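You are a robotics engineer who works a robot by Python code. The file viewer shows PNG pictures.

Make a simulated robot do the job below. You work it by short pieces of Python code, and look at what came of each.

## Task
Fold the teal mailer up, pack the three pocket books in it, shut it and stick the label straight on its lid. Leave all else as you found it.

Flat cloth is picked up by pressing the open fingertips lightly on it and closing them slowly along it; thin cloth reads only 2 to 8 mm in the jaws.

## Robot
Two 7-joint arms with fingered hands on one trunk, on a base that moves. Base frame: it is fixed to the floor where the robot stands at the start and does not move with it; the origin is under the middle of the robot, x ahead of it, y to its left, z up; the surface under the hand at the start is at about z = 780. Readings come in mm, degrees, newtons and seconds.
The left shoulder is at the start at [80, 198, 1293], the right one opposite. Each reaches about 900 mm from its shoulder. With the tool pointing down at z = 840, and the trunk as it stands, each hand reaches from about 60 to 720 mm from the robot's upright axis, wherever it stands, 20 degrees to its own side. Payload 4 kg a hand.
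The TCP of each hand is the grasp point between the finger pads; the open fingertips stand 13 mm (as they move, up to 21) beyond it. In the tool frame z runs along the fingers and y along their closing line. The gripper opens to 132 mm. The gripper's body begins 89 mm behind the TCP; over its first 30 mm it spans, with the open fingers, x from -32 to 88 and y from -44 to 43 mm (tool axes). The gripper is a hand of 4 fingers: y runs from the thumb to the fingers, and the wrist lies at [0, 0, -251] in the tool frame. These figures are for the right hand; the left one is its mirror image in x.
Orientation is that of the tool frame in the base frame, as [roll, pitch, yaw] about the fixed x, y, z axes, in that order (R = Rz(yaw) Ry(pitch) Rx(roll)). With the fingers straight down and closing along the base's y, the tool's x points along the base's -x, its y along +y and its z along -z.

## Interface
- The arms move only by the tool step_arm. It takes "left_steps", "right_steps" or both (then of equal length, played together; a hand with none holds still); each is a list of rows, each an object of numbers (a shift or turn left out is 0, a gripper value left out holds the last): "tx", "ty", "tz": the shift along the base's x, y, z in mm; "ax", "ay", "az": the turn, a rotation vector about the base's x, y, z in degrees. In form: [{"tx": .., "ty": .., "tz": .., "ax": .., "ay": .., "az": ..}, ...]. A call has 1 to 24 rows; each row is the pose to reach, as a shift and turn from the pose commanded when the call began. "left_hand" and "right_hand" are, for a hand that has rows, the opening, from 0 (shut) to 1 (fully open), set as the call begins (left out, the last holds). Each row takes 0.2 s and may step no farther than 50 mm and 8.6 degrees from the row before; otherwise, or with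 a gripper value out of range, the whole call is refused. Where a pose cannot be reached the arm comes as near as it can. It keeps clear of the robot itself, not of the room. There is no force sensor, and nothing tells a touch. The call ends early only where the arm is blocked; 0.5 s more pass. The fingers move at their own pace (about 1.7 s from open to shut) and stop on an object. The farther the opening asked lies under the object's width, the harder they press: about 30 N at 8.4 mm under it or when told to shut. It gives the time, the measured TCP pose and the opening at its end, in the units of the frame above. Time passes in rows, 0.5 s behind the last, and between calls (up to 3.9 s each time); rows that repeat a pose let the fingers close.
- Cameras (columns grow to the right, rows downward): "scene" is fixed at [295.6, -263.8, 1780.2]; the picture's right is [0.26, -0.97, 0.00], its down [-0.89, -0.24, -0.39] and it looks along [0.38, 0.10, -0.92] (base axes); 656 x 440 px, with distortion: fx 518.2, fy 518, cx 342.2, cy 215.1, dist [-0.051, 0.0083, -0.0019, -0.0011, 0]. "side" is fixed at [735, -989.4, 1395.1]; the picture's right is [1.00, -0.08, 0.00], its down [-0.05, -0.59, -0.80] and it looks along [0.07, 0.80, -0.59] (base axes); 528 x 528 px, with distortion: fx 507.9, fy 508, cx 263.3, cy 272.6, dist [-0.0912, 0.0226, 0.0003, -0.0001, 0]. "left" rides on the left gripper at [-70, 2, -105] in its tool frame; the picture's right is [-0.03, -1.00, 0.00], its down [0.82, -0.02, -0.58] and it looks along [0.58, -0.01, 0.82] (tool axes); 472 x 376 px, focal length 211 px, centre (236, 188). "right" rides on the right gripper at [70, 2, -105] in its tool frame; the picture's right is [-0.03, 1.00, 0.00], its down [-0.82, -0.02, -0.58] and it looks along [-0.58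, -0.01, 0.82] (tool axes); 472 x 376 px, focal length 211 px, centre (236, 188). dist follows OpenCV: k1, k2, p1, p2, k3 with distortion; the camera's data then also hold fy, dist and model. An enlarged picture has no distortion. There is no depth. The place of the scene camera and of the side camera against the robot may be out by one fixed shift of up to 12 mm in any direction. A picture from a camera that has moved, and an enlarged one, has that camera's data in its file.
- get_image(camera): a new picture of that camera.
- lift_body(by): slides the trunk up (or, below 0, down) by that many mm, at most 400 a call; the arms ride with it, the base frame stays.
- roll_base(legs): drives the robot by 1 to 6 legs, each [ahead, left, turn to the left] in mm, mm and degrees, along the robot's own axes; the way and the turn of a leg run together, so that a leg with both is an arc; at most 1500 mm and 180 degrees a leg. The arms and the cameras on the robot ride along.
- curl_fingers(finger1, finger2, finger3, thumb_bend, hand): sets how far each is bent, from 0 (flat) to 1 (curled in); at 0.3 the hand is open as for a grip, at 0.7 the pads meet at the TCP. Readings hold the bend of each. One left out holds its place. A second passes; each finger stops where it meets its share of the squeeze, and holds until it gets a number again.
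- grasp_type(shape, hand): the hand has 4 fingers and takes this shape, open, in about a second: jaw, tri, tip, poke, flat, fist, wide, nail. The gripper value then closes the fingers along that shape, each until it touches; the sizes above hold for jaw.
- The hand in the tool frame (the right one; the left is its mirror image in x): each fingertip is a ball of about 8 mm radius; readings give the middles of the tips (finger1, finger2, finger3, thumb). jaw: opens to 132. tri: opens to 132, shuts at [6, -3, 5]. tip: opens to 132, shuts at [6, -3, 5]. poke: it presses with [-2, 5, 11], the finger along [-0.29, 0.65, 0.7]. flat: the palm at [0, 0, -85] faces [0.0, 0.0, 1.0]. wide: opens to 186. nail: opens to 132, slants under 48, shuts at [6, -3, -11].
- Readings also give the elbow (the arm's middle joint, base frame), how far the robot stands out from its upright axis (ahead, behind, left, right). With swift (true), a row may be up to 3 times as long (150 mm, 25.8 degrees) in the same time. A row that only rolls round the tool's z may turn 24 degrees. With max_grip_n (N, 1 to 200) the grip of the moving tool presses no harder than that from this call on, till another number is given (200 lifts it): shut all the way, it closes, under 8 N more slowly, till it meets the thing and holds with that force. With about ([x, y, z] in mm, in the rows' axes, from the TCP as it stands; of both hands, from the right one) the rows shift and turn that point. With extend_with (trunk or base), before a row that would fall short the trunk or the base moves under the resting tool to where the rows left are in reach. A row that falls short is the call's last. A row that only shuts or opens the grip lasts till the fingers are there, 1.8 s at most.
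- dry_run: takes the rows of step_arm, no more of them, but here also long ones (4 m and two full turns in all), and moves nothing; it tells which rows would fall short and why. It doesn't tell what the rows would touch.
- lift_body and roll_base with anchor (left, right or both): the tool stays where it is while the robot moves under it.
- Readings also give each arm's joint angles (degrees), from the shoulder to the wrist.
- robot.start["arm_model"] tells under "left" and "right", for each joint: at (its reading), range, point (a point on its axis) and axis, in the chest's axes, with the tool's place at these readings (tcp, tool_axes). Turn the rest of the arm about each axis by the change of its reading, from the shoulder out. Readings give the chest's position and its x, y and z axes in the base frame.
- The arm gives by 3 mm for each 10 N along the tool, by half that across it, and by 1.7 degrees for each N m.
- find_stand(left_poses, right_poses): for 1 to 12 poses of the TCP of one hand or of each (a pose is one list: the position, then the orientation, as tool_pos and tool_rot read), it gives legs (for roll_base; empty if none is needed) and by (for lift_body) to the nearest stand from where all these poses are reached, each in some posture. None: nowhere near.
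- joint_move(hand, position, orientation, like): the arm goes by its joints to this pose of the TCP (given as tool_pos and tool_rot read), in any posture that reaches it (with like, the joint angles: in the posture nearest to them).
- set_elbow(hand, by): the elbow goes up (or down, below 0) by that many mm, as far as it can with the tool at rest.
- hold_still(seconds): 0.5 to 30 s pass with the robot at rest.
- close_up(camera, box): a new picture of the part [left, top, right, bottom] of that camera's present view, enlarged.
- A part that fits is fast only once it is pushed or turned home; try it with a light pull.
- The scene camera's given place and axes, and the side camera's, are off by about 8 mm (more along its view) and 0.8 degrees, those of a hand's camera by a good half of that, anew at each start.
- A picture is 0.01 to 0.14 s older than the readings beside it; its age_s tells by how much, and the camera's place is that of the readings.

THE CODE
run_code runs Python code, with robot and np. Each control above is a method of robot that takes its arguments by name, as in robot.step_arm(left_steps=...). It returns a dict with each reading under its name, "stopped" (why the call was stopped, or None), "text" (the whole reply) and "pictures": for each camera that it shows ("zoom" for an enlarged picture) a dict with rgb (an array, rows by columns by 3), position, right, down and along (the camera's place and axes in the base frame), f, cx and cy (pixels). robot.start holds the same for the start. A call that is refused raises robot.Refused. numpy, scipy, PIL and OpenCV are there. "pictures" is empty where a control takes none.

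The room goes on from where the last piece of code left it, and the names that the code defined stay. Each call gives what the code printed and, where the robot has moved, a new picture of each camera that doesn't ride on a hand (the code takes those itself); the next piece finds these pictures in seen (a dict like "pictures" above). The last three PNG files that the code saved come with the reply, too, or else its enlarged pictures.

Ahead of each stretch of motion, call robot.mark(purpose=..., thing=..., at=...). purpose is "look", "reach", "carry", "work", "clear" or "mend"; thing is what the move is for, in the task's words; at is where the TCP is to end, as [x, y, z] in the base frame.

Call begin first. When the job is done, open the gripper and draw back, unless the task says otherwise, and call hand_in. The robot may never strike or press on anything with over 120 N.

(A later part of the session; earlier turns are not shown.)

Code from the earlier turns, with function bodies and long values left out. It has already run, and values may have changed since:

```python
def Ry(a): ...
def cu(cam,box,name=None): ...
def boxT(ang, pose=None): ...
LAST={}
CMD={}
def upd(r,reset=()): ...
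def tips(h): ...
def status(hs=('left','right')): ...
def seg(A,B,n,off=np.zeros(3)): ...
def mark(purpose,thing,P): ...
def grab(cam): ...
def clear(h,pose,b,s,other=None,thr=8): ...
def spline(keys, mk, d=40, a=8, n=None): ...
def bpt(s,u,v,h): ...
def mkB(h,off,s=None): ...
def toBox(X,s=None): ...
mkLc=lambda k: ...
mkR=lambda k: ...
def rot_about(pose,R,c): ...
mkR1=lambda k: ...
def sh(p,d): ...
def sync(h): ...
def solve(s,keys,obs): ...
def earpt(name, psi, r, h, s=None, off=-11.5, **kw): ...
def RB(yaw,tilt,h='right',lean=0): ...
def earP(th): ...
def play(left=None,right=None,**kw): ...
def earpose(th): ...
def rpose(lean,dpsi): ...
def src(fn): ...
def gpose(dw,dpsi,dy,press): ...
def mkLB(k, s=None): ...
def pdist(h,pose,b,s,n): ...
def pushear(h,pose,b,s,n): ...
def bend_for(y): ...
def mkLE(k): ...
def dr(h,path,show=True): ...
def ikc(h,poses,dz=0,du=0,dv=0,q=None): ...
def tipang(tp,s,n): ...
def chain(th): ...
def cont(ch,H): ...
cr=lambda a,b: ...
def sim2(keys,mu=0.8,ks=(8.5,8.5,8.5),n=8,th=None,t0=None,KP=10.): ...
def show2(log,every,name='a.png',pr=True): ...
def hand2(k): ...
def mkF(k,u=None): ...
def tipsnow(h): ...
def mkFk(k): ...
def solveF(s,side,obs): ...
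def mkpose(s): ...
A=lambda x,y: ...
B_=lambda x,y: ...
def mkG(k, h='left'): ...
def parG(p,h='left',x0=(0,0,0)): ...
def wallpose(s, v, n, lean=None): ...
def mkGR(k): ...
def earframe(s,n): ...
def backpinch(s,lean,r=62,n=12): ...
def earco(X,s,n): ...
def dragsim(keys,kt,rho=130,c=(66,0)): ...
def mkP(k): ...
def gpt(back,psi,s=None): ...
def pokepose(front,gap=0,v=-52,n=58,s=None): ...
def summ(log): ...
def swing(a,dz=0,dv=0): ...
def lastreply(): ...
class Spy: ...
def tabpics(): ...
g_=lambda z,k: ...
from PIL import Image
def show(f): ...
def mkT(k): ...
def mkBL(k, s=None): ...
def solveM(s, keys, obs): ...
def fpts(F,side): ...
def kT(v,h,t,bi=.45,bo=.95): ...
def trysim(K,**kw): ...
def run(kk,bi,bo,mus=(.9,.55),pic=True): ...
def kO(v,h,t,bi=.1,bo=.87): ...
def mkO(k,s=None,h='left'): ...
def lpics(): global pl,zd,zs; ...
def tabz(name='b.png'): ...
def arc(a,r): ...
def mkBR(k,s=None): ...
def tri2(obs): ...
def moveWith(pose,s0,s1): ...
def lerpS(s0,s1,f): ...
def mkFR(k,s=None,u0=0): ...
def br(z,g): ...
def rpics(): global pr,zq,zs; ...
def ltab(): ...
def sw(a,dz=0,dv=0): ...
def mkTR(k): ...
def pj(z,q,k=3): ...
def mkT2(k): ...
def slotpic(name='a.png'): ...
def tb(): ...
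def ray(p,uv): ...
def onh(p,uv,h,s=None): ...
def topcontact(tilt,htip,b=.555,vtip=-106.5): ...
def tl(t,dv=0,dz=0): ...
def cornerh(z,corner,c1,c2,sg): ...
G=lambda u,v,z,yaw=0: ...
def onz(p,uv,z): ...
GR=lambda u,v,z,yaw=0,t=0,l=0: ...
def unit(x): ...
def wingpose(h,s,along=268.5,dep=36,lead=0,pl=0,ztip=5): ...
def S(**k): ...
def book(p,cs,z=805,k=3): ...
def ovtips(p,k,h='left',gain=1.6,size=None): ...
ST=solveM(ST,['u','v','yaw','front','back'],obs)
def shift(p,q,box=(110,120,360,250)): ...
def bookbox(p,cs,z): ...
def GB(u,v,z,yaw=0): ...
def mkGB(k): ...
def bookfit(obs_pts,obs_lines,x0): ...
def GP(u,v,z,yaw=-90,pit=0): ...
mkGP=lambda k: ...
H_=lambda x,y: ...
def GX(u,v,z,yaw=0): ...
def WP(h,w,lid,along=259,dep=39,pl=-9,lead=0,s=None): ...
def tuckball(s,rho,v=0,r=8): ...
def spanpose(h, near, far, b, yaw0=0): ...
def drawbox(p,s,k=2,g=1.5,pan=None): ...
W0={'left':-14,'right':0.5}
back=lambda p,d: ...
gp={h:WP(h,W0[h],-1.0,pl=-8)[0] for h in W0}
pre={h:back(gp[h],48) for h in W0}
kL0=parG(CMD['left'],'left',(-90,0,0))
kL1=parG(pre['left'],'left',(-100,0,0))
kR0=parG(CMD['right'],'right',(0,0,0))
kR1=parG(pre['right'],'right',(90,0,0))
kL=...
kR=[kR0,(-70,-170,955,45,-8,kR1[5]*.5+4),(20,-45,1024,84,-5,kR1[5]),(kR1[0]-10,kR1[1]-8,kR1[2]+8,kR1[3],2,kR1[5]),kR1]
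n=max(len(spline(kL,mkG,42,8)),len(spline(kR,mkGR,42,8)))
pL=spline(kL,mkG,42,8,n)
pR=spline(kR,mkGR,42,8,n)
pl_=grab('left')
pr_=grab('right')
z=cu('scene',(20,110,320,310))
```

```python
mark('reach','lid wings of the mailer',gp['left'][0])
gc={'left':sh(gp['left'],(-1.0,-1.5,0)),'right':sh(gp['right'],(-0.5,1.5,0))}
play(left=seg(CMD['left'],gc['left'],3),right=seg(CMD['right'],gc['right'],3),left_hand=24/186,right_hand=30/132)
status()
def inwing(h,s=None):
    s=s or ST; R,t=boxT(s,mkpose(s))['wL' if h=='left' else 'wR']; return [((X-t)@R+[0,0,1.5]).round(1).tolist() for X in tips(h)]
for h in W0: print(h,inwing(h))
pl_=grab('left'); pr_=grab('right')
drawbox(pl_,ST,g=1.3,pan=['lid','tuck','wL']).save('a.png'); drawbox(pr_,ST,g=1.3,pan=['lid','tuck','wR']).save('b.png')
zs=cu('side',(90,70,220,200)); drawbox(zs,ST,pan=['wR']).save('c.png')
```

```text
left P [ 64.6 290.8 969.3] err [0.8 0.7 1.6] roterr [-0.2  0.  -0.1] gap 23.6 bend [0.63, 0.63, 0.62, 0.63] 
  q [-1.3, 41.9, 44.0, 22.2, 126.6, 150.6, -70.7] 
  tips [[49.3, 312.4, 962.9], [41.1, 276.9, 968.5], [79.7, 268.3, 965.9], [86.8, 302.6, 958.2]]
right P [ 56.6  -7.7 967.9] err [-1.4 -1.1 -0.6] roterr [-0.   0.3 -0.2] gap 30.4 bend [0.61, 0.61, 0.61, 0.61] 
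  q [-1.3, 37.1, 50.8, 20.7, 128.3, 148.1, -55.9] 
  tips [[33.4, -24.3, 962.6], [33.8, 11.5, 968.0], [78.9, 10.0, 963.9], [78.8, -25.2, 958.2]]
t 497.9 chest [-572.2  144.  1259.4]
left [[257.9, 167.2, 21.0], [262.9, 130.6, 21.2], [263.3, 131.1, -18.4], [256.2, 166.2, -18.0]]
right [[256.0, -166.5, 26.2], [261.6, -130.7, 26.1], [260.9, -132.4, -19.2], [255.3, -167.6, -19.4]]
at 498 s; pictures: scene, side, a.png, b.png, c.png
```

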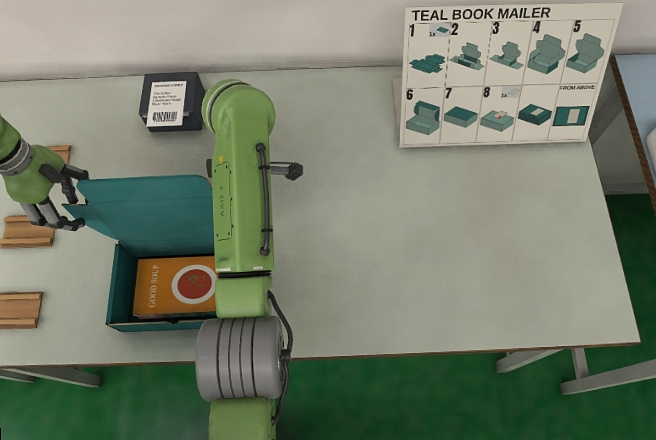

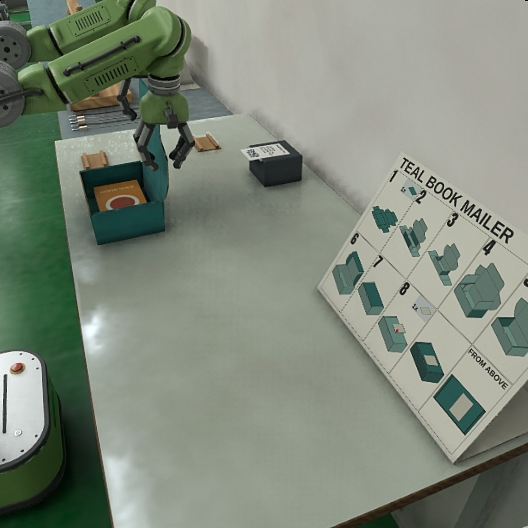

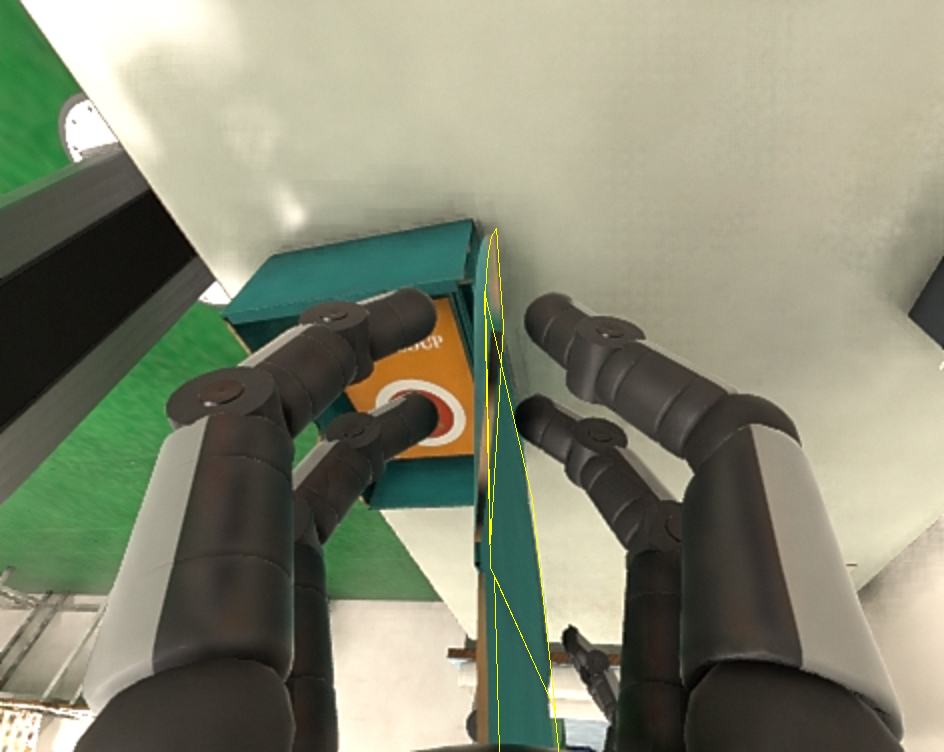

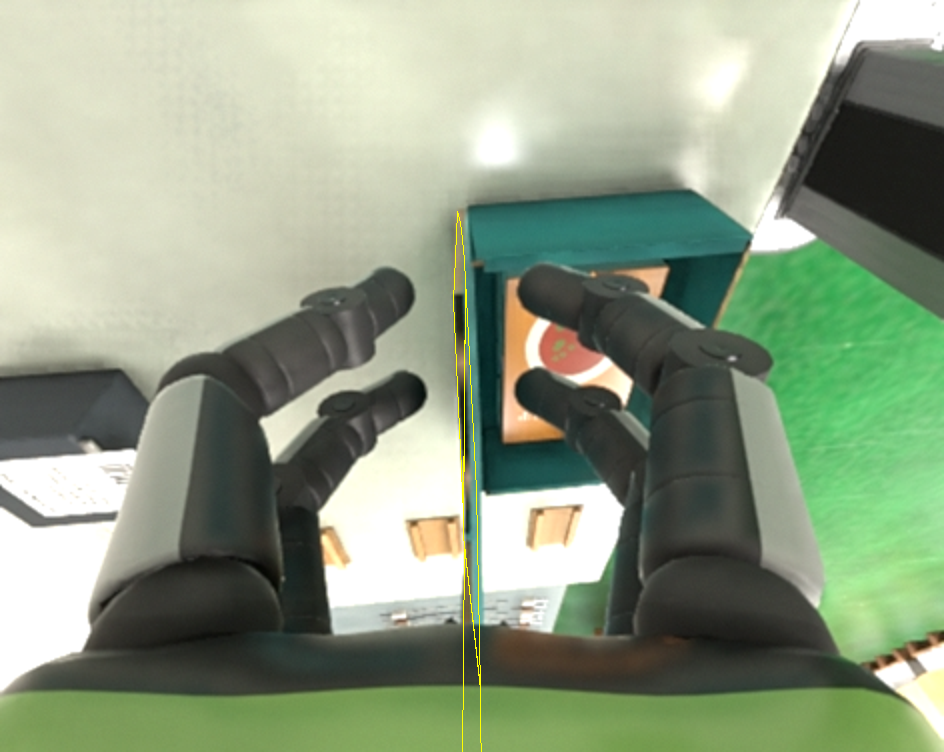

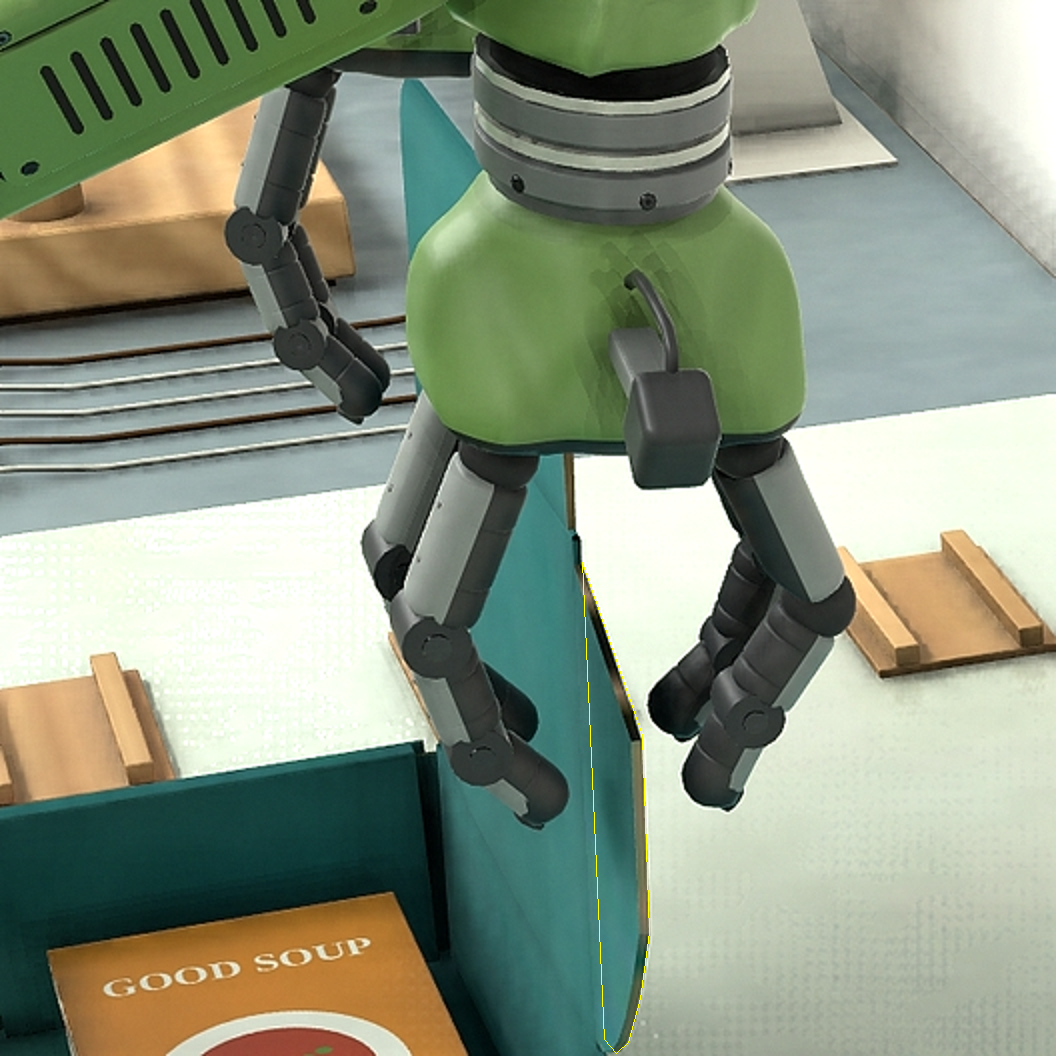

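```python
mark('work','lid wings of the mailer',gp['left'][0])
gc={'left':sh(gc['left'],(0.7,0,-0.7)),'right':sh(gc['right'],(2.3,0,0))}
play(left=[gc['left']]*2,right=[gc['right']]*2,left_hand=0)
upd(robot.curl_fingers(finger1=.8,finger2=.8,finger3=.8,thumb_bend=.8,hand='right'))
status()
for h in W0: print(h,inwing(h))
pl_=grab('left'); pr_=grab('right')
drawbox(pl_,ST,g=1.3,pan=['lid','tuck','wL']).save('a.png'); drawbox(pr_,ST,g=1.3,pan=['lid','tuck','wR']).save('b.png')
zs=cu('side',(90,70,220,200)); drawbox(zs,ST,pan=['wR']).save('c.png')
```

```text
left P [ 64.7 291.4 967.1] err [0.1 1.3 0.1] roterr [-0.3  0.1  0.1] gap 0.1 bend [0.71, 0.71, 0.71, 0.7] 
  q [-1.3, 42.0, 43.5, 22.5, 126.8, 150.4, -70.4] 
  tips [[61.4, 309.8, 959.5], [54.4, 275.1, 966.2], [66.6, 271.5, 964.7], [73.2, 307.2, 959.2]]
right P [ 59.8  -8.5 969.4] err [-0.6 -1.9  0.9] roterr [-0.1  0.3 -0.1] gap 0.0 bend [0.68, 0.7, 0.73, 0.75] 
  q [-1.4, 38.2, 49.8, 20.4, 128.4, 147.8, -55.8] 
  tips [[46.5, -26.8, 966.0], [49.8, 9.8, 971.7], [64.8, 9.0, 972.1], [59.6, -25.9, 965.2]]
t 500.0 chest [-572.3  143.5 1259. ]
left [[255.5, 167.4, 8.4], [261.7, 131.9, 7.7], [261.1, 131.3, -5.1], [256.1, 167.6, -3.7]]
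right [[260.4, -169.1, 13.4], [266.5, -132.5, 10.5], [268.0, -133.4, -4.4], [260.7, -168.2, 0.2]]
at 500 s; pictures: scene, side, a.png, b.png, c.png
```

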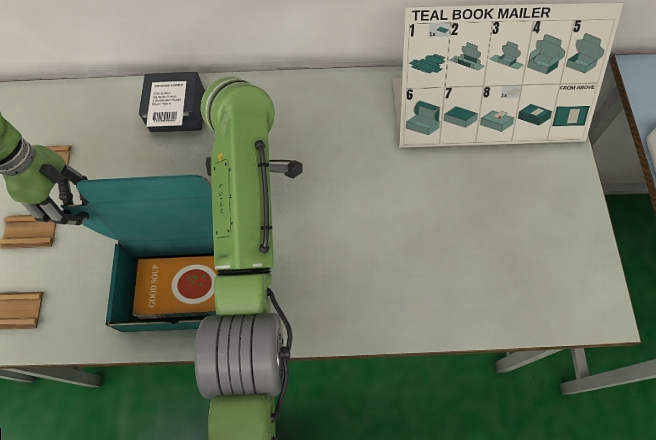

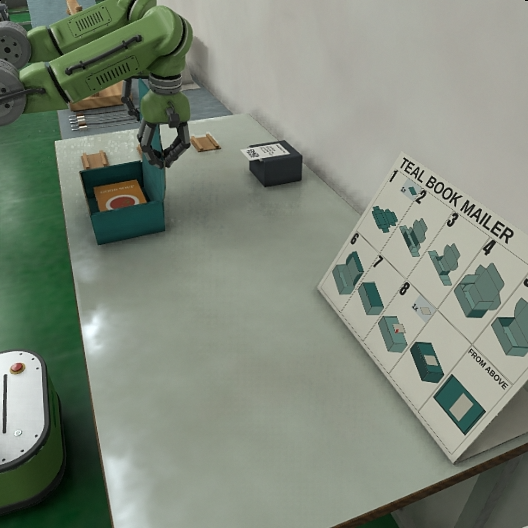

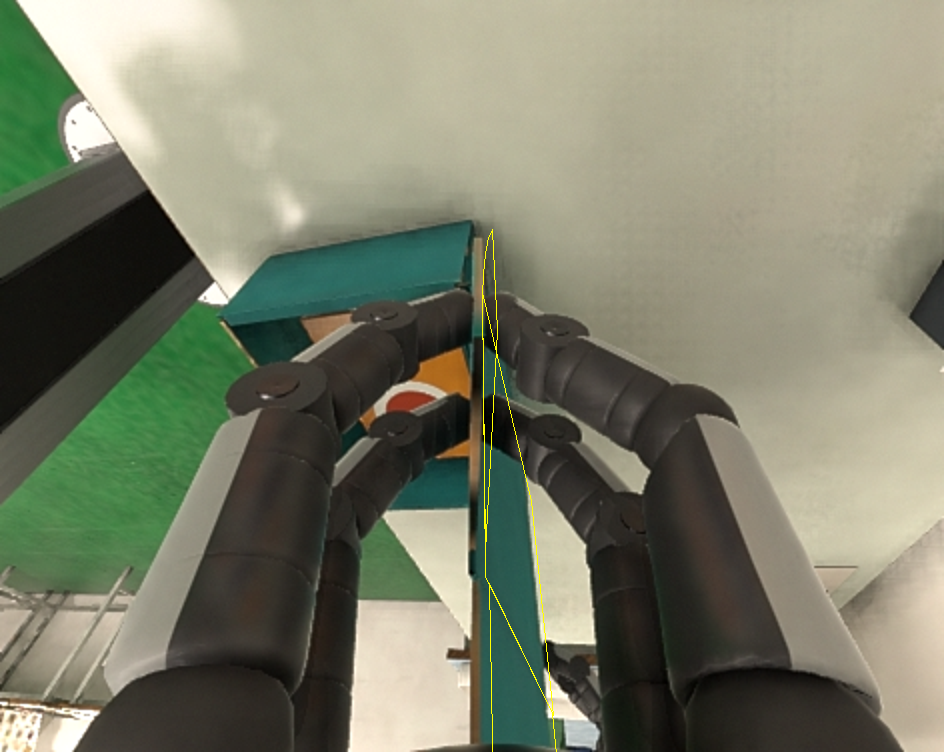

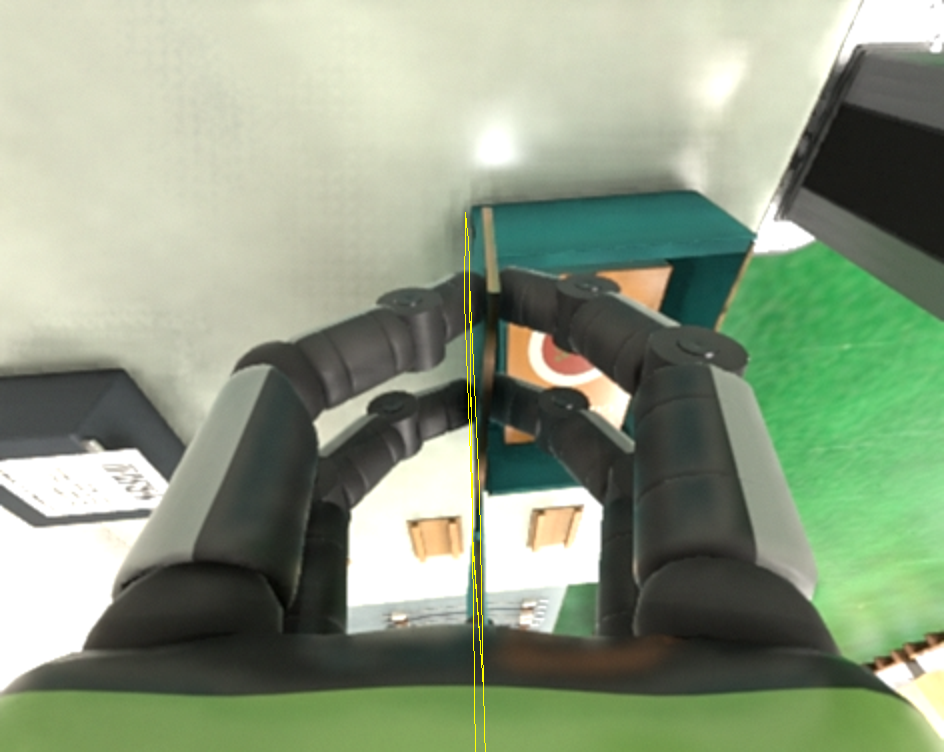

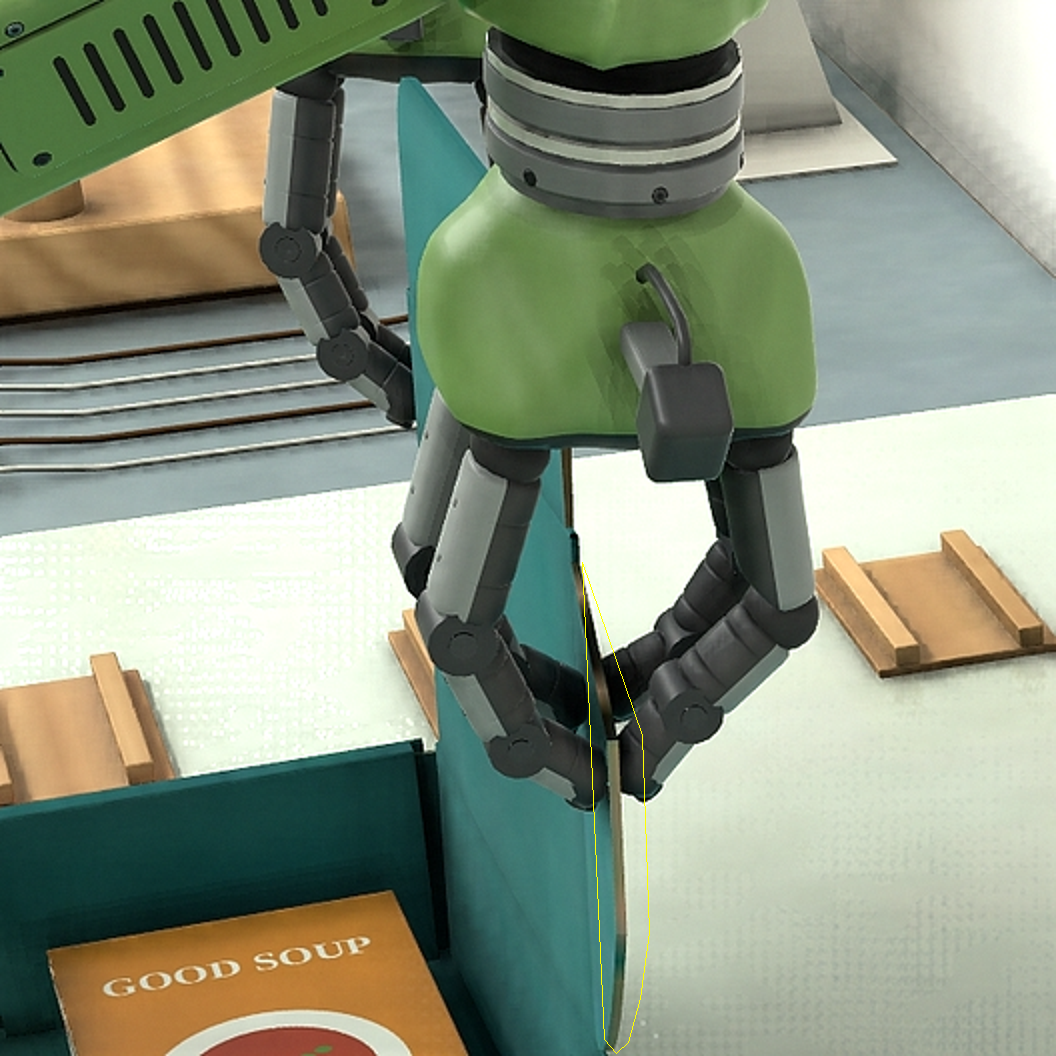

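```python
ST.update(wL=-11.8,wR=6.5)
for h in W0: print(h,inwing(h))
S0=dict(ST); C0={h:CMD[h] for h in W0}
def ride(h,s,s0=None,c0=None,pn=None):
    s0=s0 or S0; c0=c0 or C0[h]; pn=pn or ('wL' if h=='left' else 'wR')
    R0,t0=boxT(s0,mkpose(s0))[pn]; R1,t1=boxT(s,mkpose(s))[pn]; D=R1@R0.T
    return (D@(c0[0]-t0)+t1,D@c0[1])
N=15; ss=[S(wL=-11.8+(96+11.8)*f,wR=6.5+(96-6.5)*f,lid=-1+6*f*f) for f in np.linspace(0,1,N+1)[1:]]
pL=[ride('left',s) for s in ss]; pR=[ride('right',s) for s in ss]
for s,a,b in list(zip(ss,pL,pR))[2::3]:
    print(round(s['wL']),[c for c in clear('left',a,[.7]*4,s,other=(b,[.7]*4),thr=8) if c[0]!='wL'],[c for c in clear('right',b,[.7]*4,s,thr=8) if c[0]!='wR'])
s2=[S(wL=96,wR=96,lid=l) for l in np.linspace(5,52,8)[1:]]
play(left=pL+[ride('left',s) for s in s2],right=pR+[ride('right',s) for s in s2],dry=True)
mark('work','lid wings of the mailer',pL[-1][0])
play(left=pL,right=pR)
ST.update(ss[-1]); status()
for h in W0: print(h,inwing(h))
pl_=grab('left'); pr_=grab('right')
drawbox(pl_,ST,g=1.5,pan=['wL','strL']).save('a.png'); drawbox(pr_,ST,g=1.5,pan=['wR','strR']).save('b.png')
zs=cu('side',(60,70,240,250)); drawbox(zs,ST,pan=['wR','wL','lid','outR']).save('c.png')
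```

```text
left [[255.5, 167.6, 6.2], [261.7, 132.1, 6.9], [261.1, 131.0, -5.9], [256.1, 167.4, -5.9]]
right [[260.4, -170.0, 7.3], [266.5, -133.3, 8.1], [268.0, -132.6, -6.8], [260.7, -167.7, -5.8]]
10 [] []
31 [] []
53 [] []
74 [] []
96 [] []
in reach
left P [  4.7 249.9 966.3] err [-1.3 -0.  -0.8] roterr [-0.2  0.2 -0.5] gap 0.1 bend [0.71, 0.7, 0.72, 0.7] 
  q [-11.3, 11.9, 54.0, 61.7, 101.8, 165.2, 28.6] 
  tips [[-12.3, 243.6, 958.9], [23.4, 244.2, 964.3], [22.6, 256.9, 964.7], [-12.9, 254.0, 958.8]]
right P [  7.6  26.7 969.4] err [-1.  -2.6  1.5] roterr [-0.   0.4  0.4] gap 0.0 bend [0.68, 0.7, 0.74, 0.75] 
  q [-10.0, 12.5, 54.1, 60.9, 103.6, 164.6, 23.0] 
  tips [[-10.9, 39.3, 964.5], [25.7, 38.2, 971.1], [24.8, 25.2, 973.7], [-9.7, 26.1, 964.8]]
t 503.4 chest [-573.  144. 1259.]
left [[255.6, 168.0, 4.1], [260.0, 132.3, 7.7], [260.4, 131.7, -5.0], [255.4, 167.4, -6.3]]
right [[261.1, -168.9, 4.0], [266.8, -132.3, 6.2], [269.4, -131.9, -6.8], [261.5, -166.5, -9.1]]
at 503 s; pictures: scene, side, a.png, b.png, c.png
```

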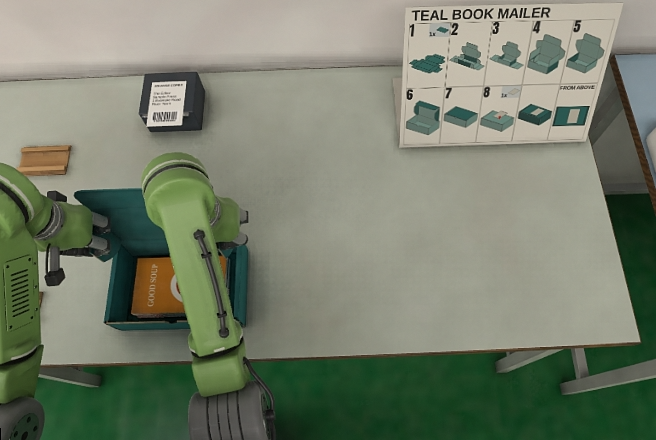

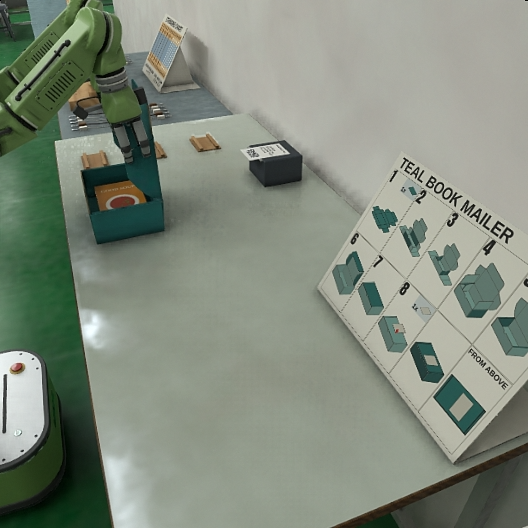

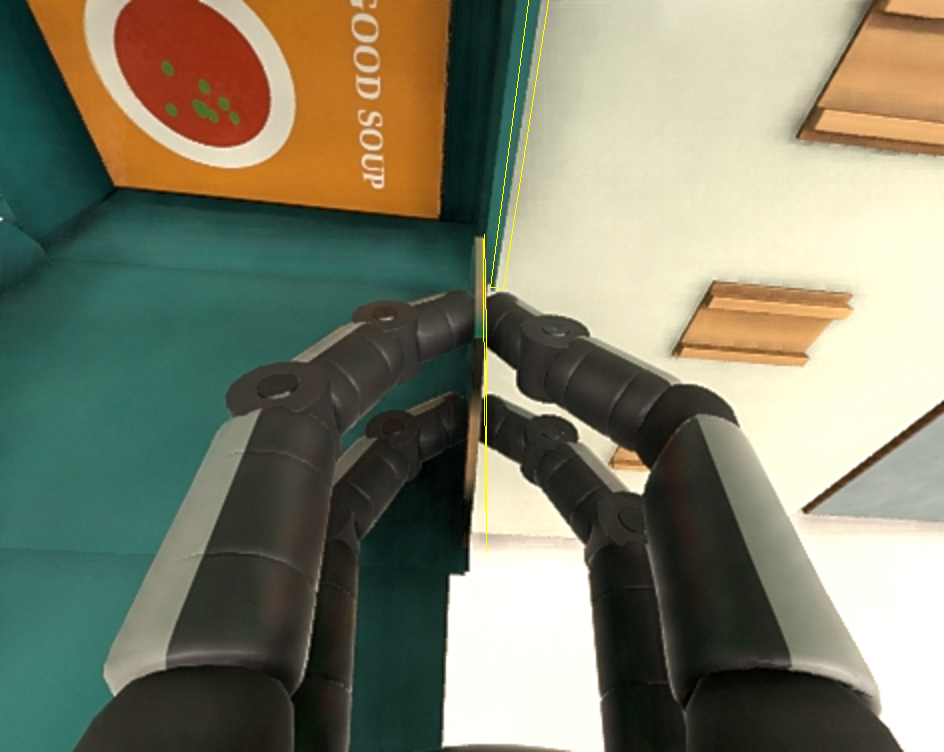

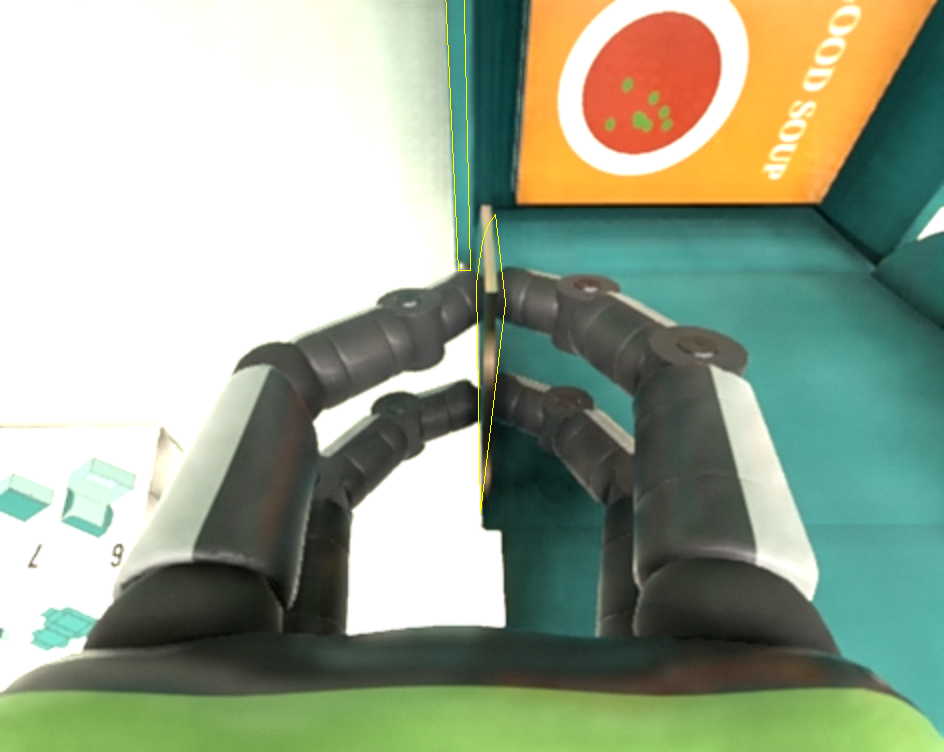

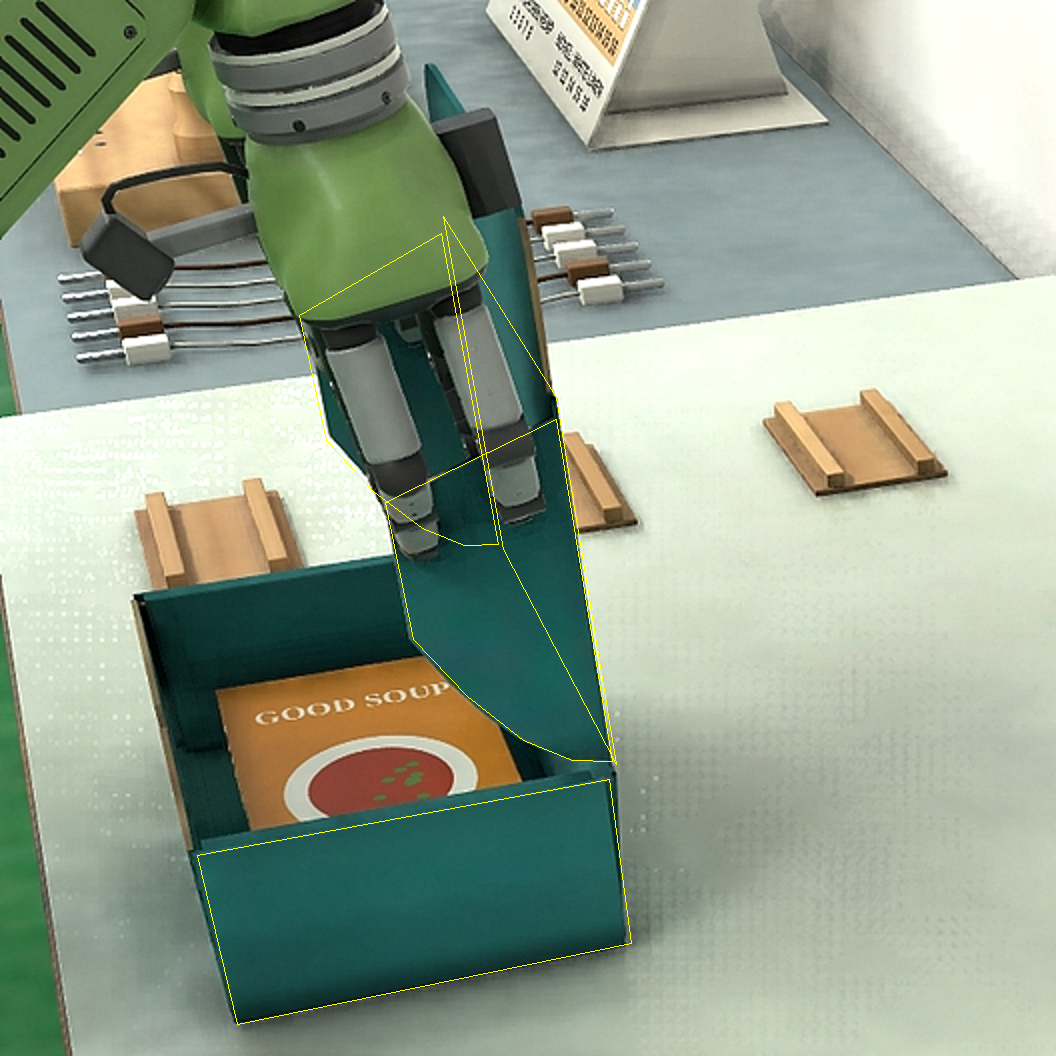

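```python
z=cu('scene',(60,170,290,340)); drawbox(z,ST,pan=['wL','strL','strR','front','outR','lid']).save('a.png')
a=cu('left',(200,60,290,170)); br(a,1.8).resize((944,752),Image.BICUBIC).save('b.png')
b=cu('right',(200,60,290,170)); br(b,1.4).resize((944,752),Image.BICUBIC).save('c.png')
```

```text
at 503 s; pictures: a.png, b.png, c.png
```

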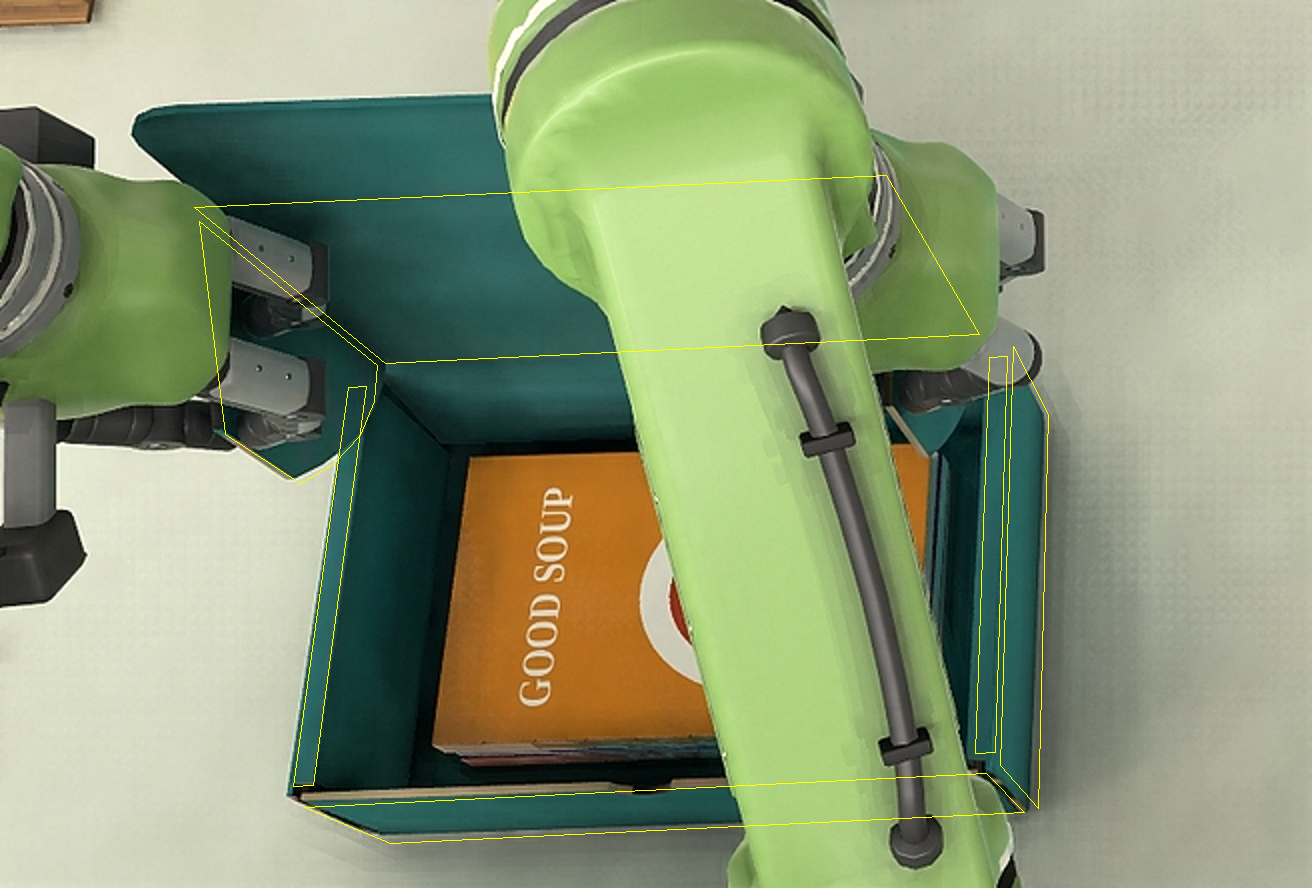

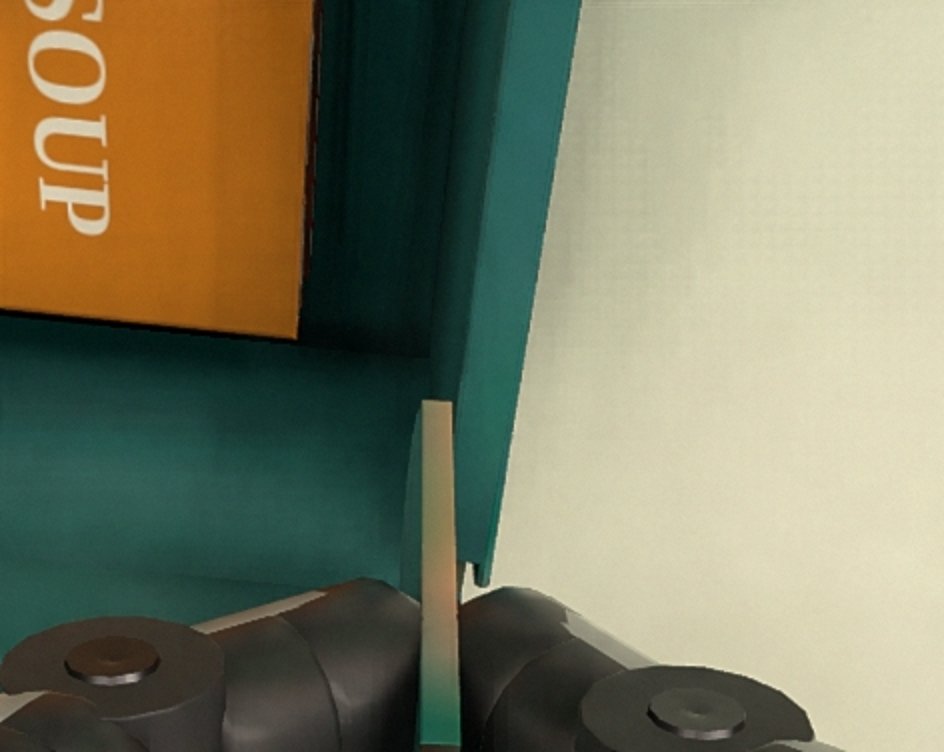

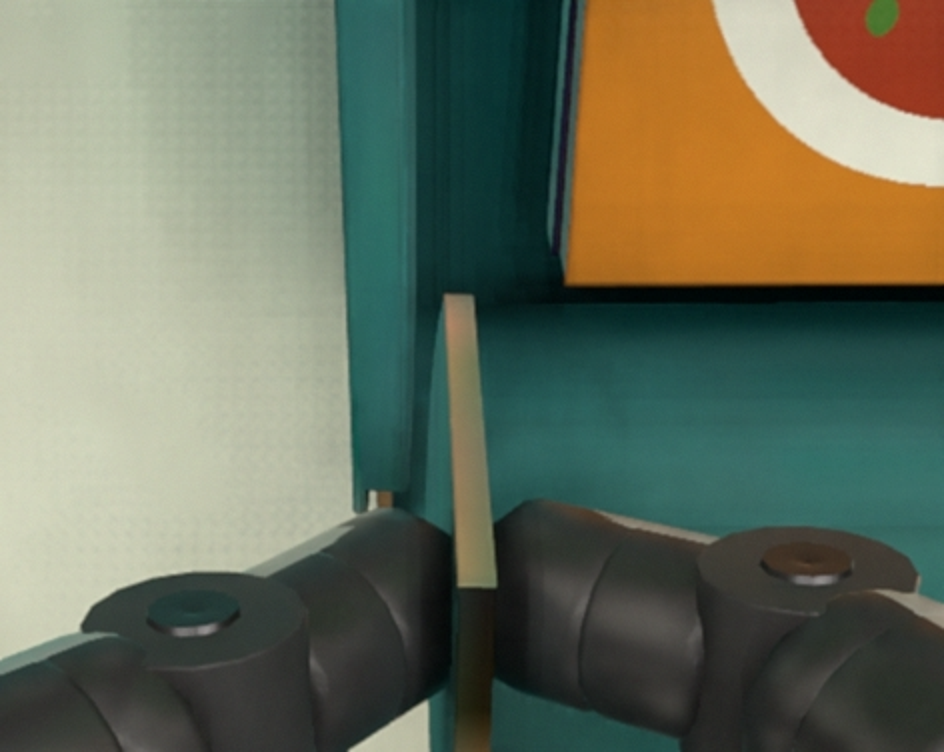

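```python
ss=[S(wL=98,wR=98,lid=l) for l in (9,15,21,27,33)]
pL=[ride('left',s) for s in ss]; pR=[ride('right',s) for s in ss]
mark('work','lid of the mailer',pL[-1][0])
play(left=pL,right=pR)
ST.update(ss[-1]); status()
for h in W0: print(h,inwing(h))
pl_=grab('left'); pr_=grab('right')
drawbox(pl_,ST,g=1.5,pan=['wL','strL']).save('a.png'); drawbox(pr_,ST,g=1.5,pan=['wR','strR']).save('b.png')
zs=cu('side',(50,80,220,250)); drawbox(zs,ST,pan=['wR','wL','lid','outR']).save('c.png')
```

```text
left P [-42.5 247.9 935.4] err [-2.  -0.2  0.4] roterr [-0.1  0.3 -0.2] gap 0.1 bend [0.71, 0.7, 0.72, 0.71] 
  q [-17.7, -12.2, 37.3, 107.7, 127.4, 119.7, 68.5] 
  tips [[-53.9, 240.9, 921.0], [-24.8, 243.0, 942.4], [-26.3, 255.6, 942.2], [-55.1, 249.9, 921.7]]
right P [-41.1  28.6 936.5] err [-2.6 -1.4  0.8] roterr [0.2 0.4 0.2] gap 0.0 bend [0.68, 0.69, 0.74, 0.75] 
  q [-15.1, -12.4, 37.6, 108.0, 130.8, 119.6, 61.6] 
  tips [[-54.7, 42.0, 923.8], [-25.8, 39.7, 946.3], [-28.0, 26.3, 948.3], [-54.2, 28.8, 924.3]]
t 504.9 chest [-576.3  145.8 1256.2]
left [[257.6, 168.2, 4.3], [261.9, 132.5, 7.6], [262.4, 131.9, -5.1], [258.8, 167.6, -4.7]]
right [[261.7, -169.8, 5.1], [267.0, -133.6, 7.5], [269.9, -132.8, -5.9], [262.0, -167.4, -7.9]]
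at 505 s; pictures: scene, side, a.png, b.png, c.png
```

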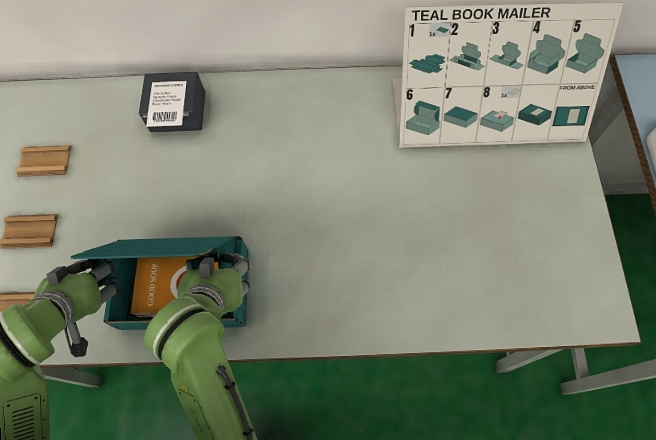

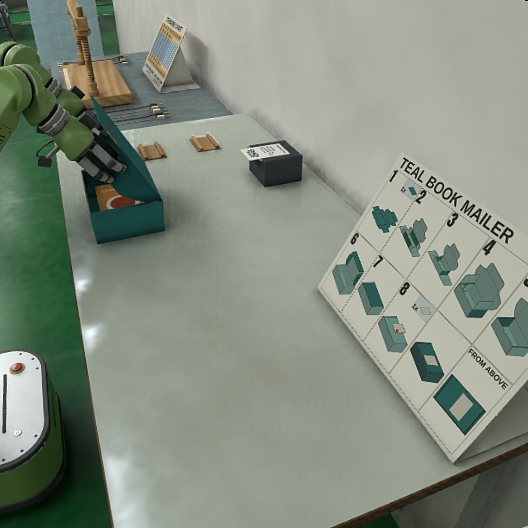

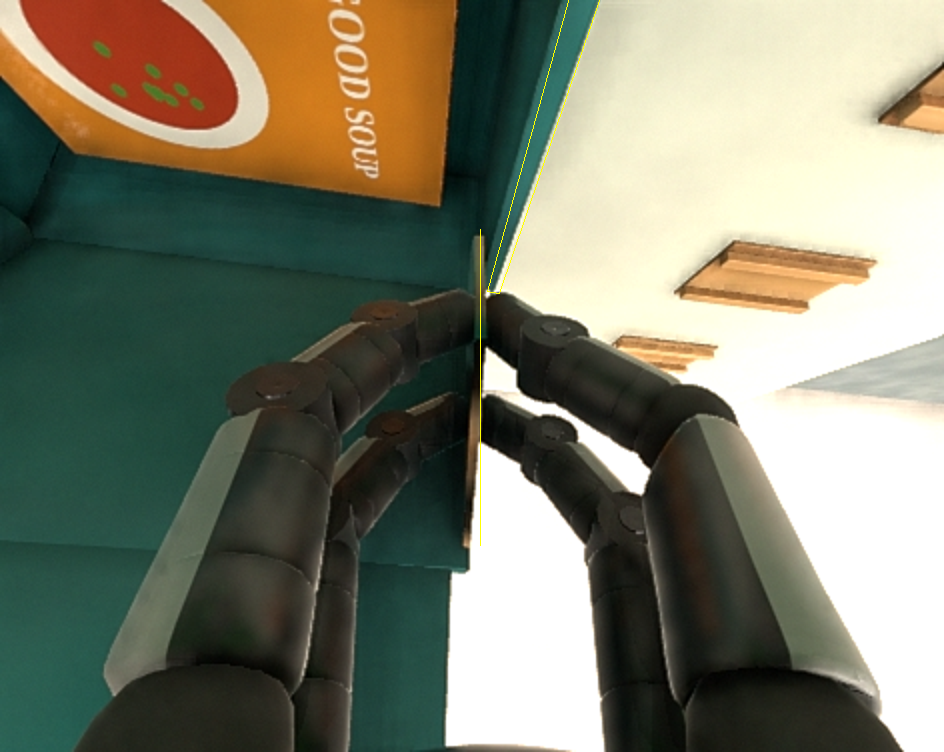

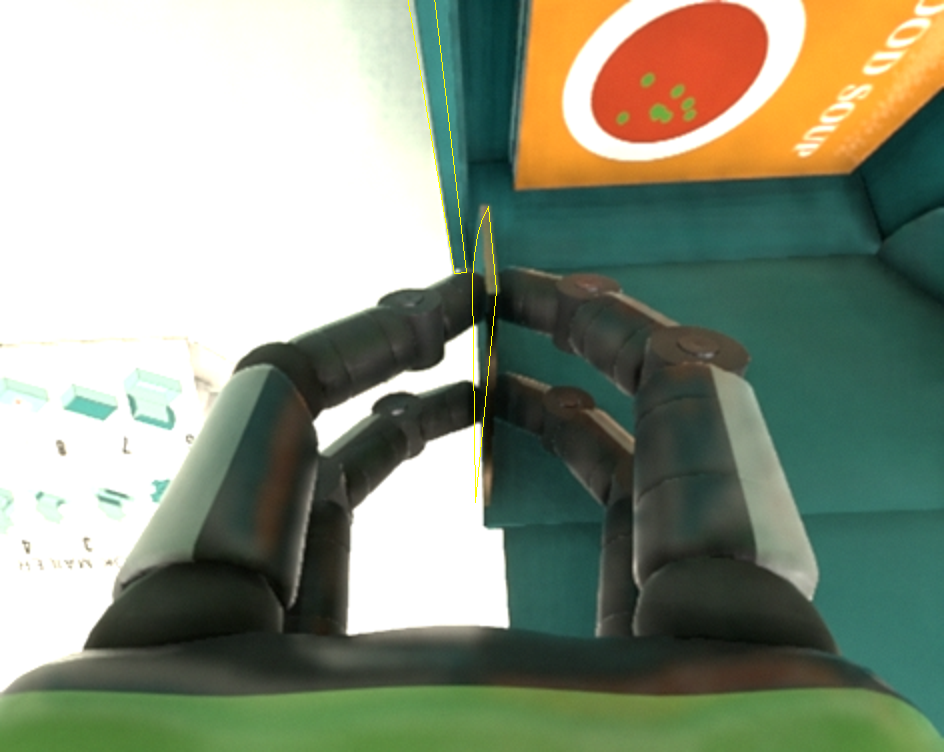

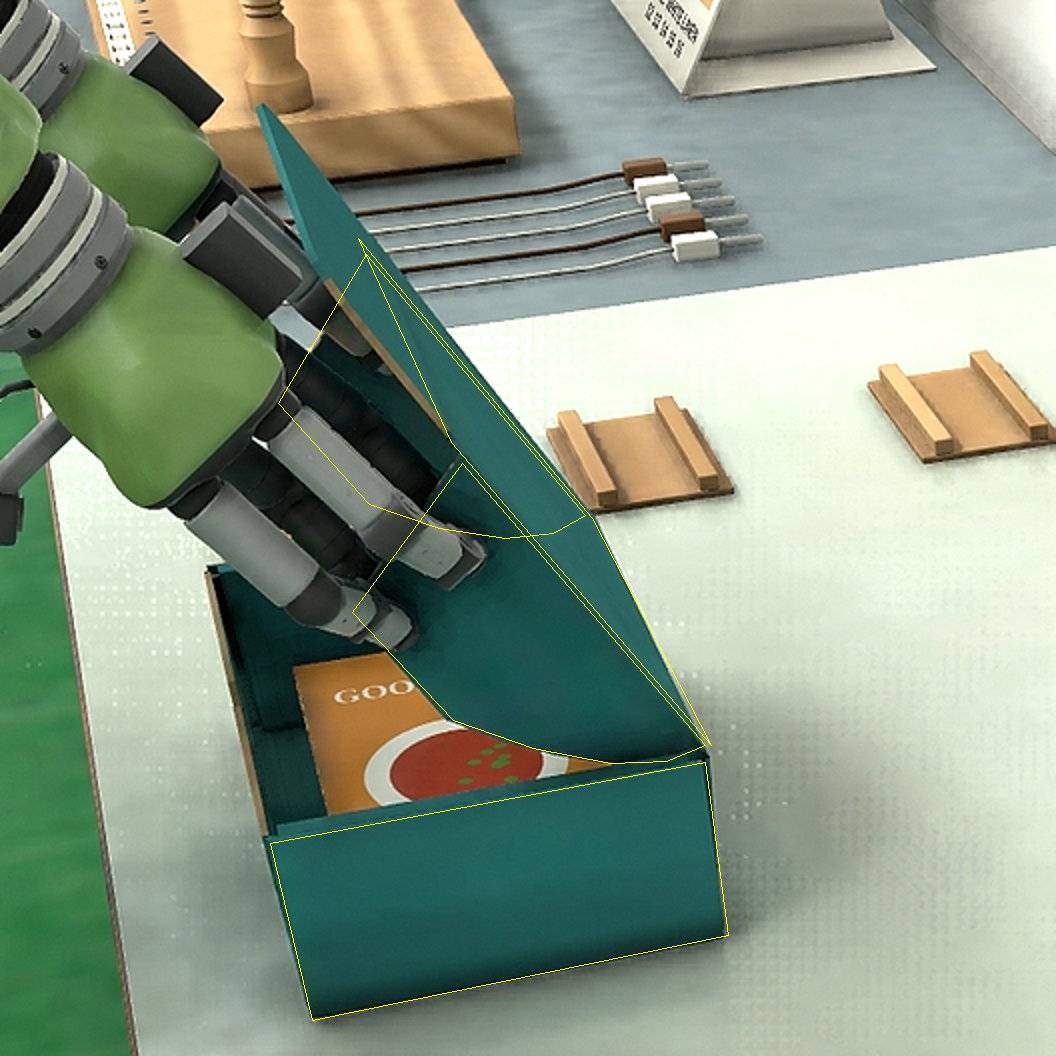

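```python
ss=[S(wL=w,wR=w,lid=l) for w,l in ((98,39),(98,45),(97.5,51),(97,55))]
pL=[ride('left',s) for s in ss]; pR=[ride('right',s) for s in ss]
s=ss[-1]; print([c for c in clear('left',pL[-1],[.7]*4,s,other=(pR[-1],[.7]*4),thr=12) if c[0]!='wL'],[c for c in clear('right',pR[-1],[.7]*4,s,thr=12) if c[0]!='wR'])
mark('work','lid of the mailer',pL[-1][0])
play(left=pL,right=pR)
ST.update(ss[-1]); 
upd(robot.hold_still(seconds=9)); status()
for h in W0: print(h,inwing(h))
pl_=grab('left'); pr_=grab('right')
drawbox(pl_,ST,g=1.5,pan=['wL','strL']).save('a.png'); drawbox(pr_,ST,g=1.5,pan=['wR','strR']).save('b.png')
zs=cu('side',(30,90,200,260)); drawbox(zs,ST,pan=['wR','tuck','lid','outR']).save('c.png')
```

```text
[('lid', 'f1_1', 9.4), ('tuck', 'f1_0', 11.1), ('outL', 'f3_2', 11.4), ('strL', 'tip3', 8.6), ('inL', 'tip3', 10.1)] [('lid', 'f1_1', 11.4), ('outR', 'tip3', 11.2), ('strR', 'tip3', 9.4), ('inR', 'tip3', 11.7)]
left P [-64.7 249.2 896.4] err [-1.4  0.7 -0.1] roterr [ 0.2  0.3 -0.5] gap 0.1 bend [0.71, 0.71, 0.72, 0.71] 
  q [-24.1, -24.8, 17.4, 121.9, 135.0, 71.0, 101.3] 
  tips [[-70.0, 242.7, 878.6], [-51.0, 243.7, 909.4], [-52.1, 256.4, 909.0], [-69.9, 252.8, 878.1]]
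right P [-63.5  27.8 899.9] err [-2.1 -1.3  3. ] roterr [-0.3  0.3  0.3] gap 0.0 bend [0.68, 0.69, 0.74, 0.75] 
  q [-20.0, -25.4, 17.4, 122.8, 141.9, 68.8, 92.1] 
  tips [[-71.5, 40.9, 882.8], [-53.2, 39.3, 914.5], [-55.8, 25.9, 915.8], [-71.1, 27.7, 883.7]]
t 515.6 chest [-576.5  145.9 1256.1]
left [[257.4, 167.6, 3.4], [261.7, 131.9, 7.0], [262.2, 131.2, -5.7], [256.9, 166.6, -6.7]]
right [[263.1, -167.0, 5.5], [268.5, -130.9, 8.1], [271.5, -130.0, -5.3], [263.5, -164.6, -7.5]]
at 516 s; pictures: scene, side, a.png, b.png, c.png
```

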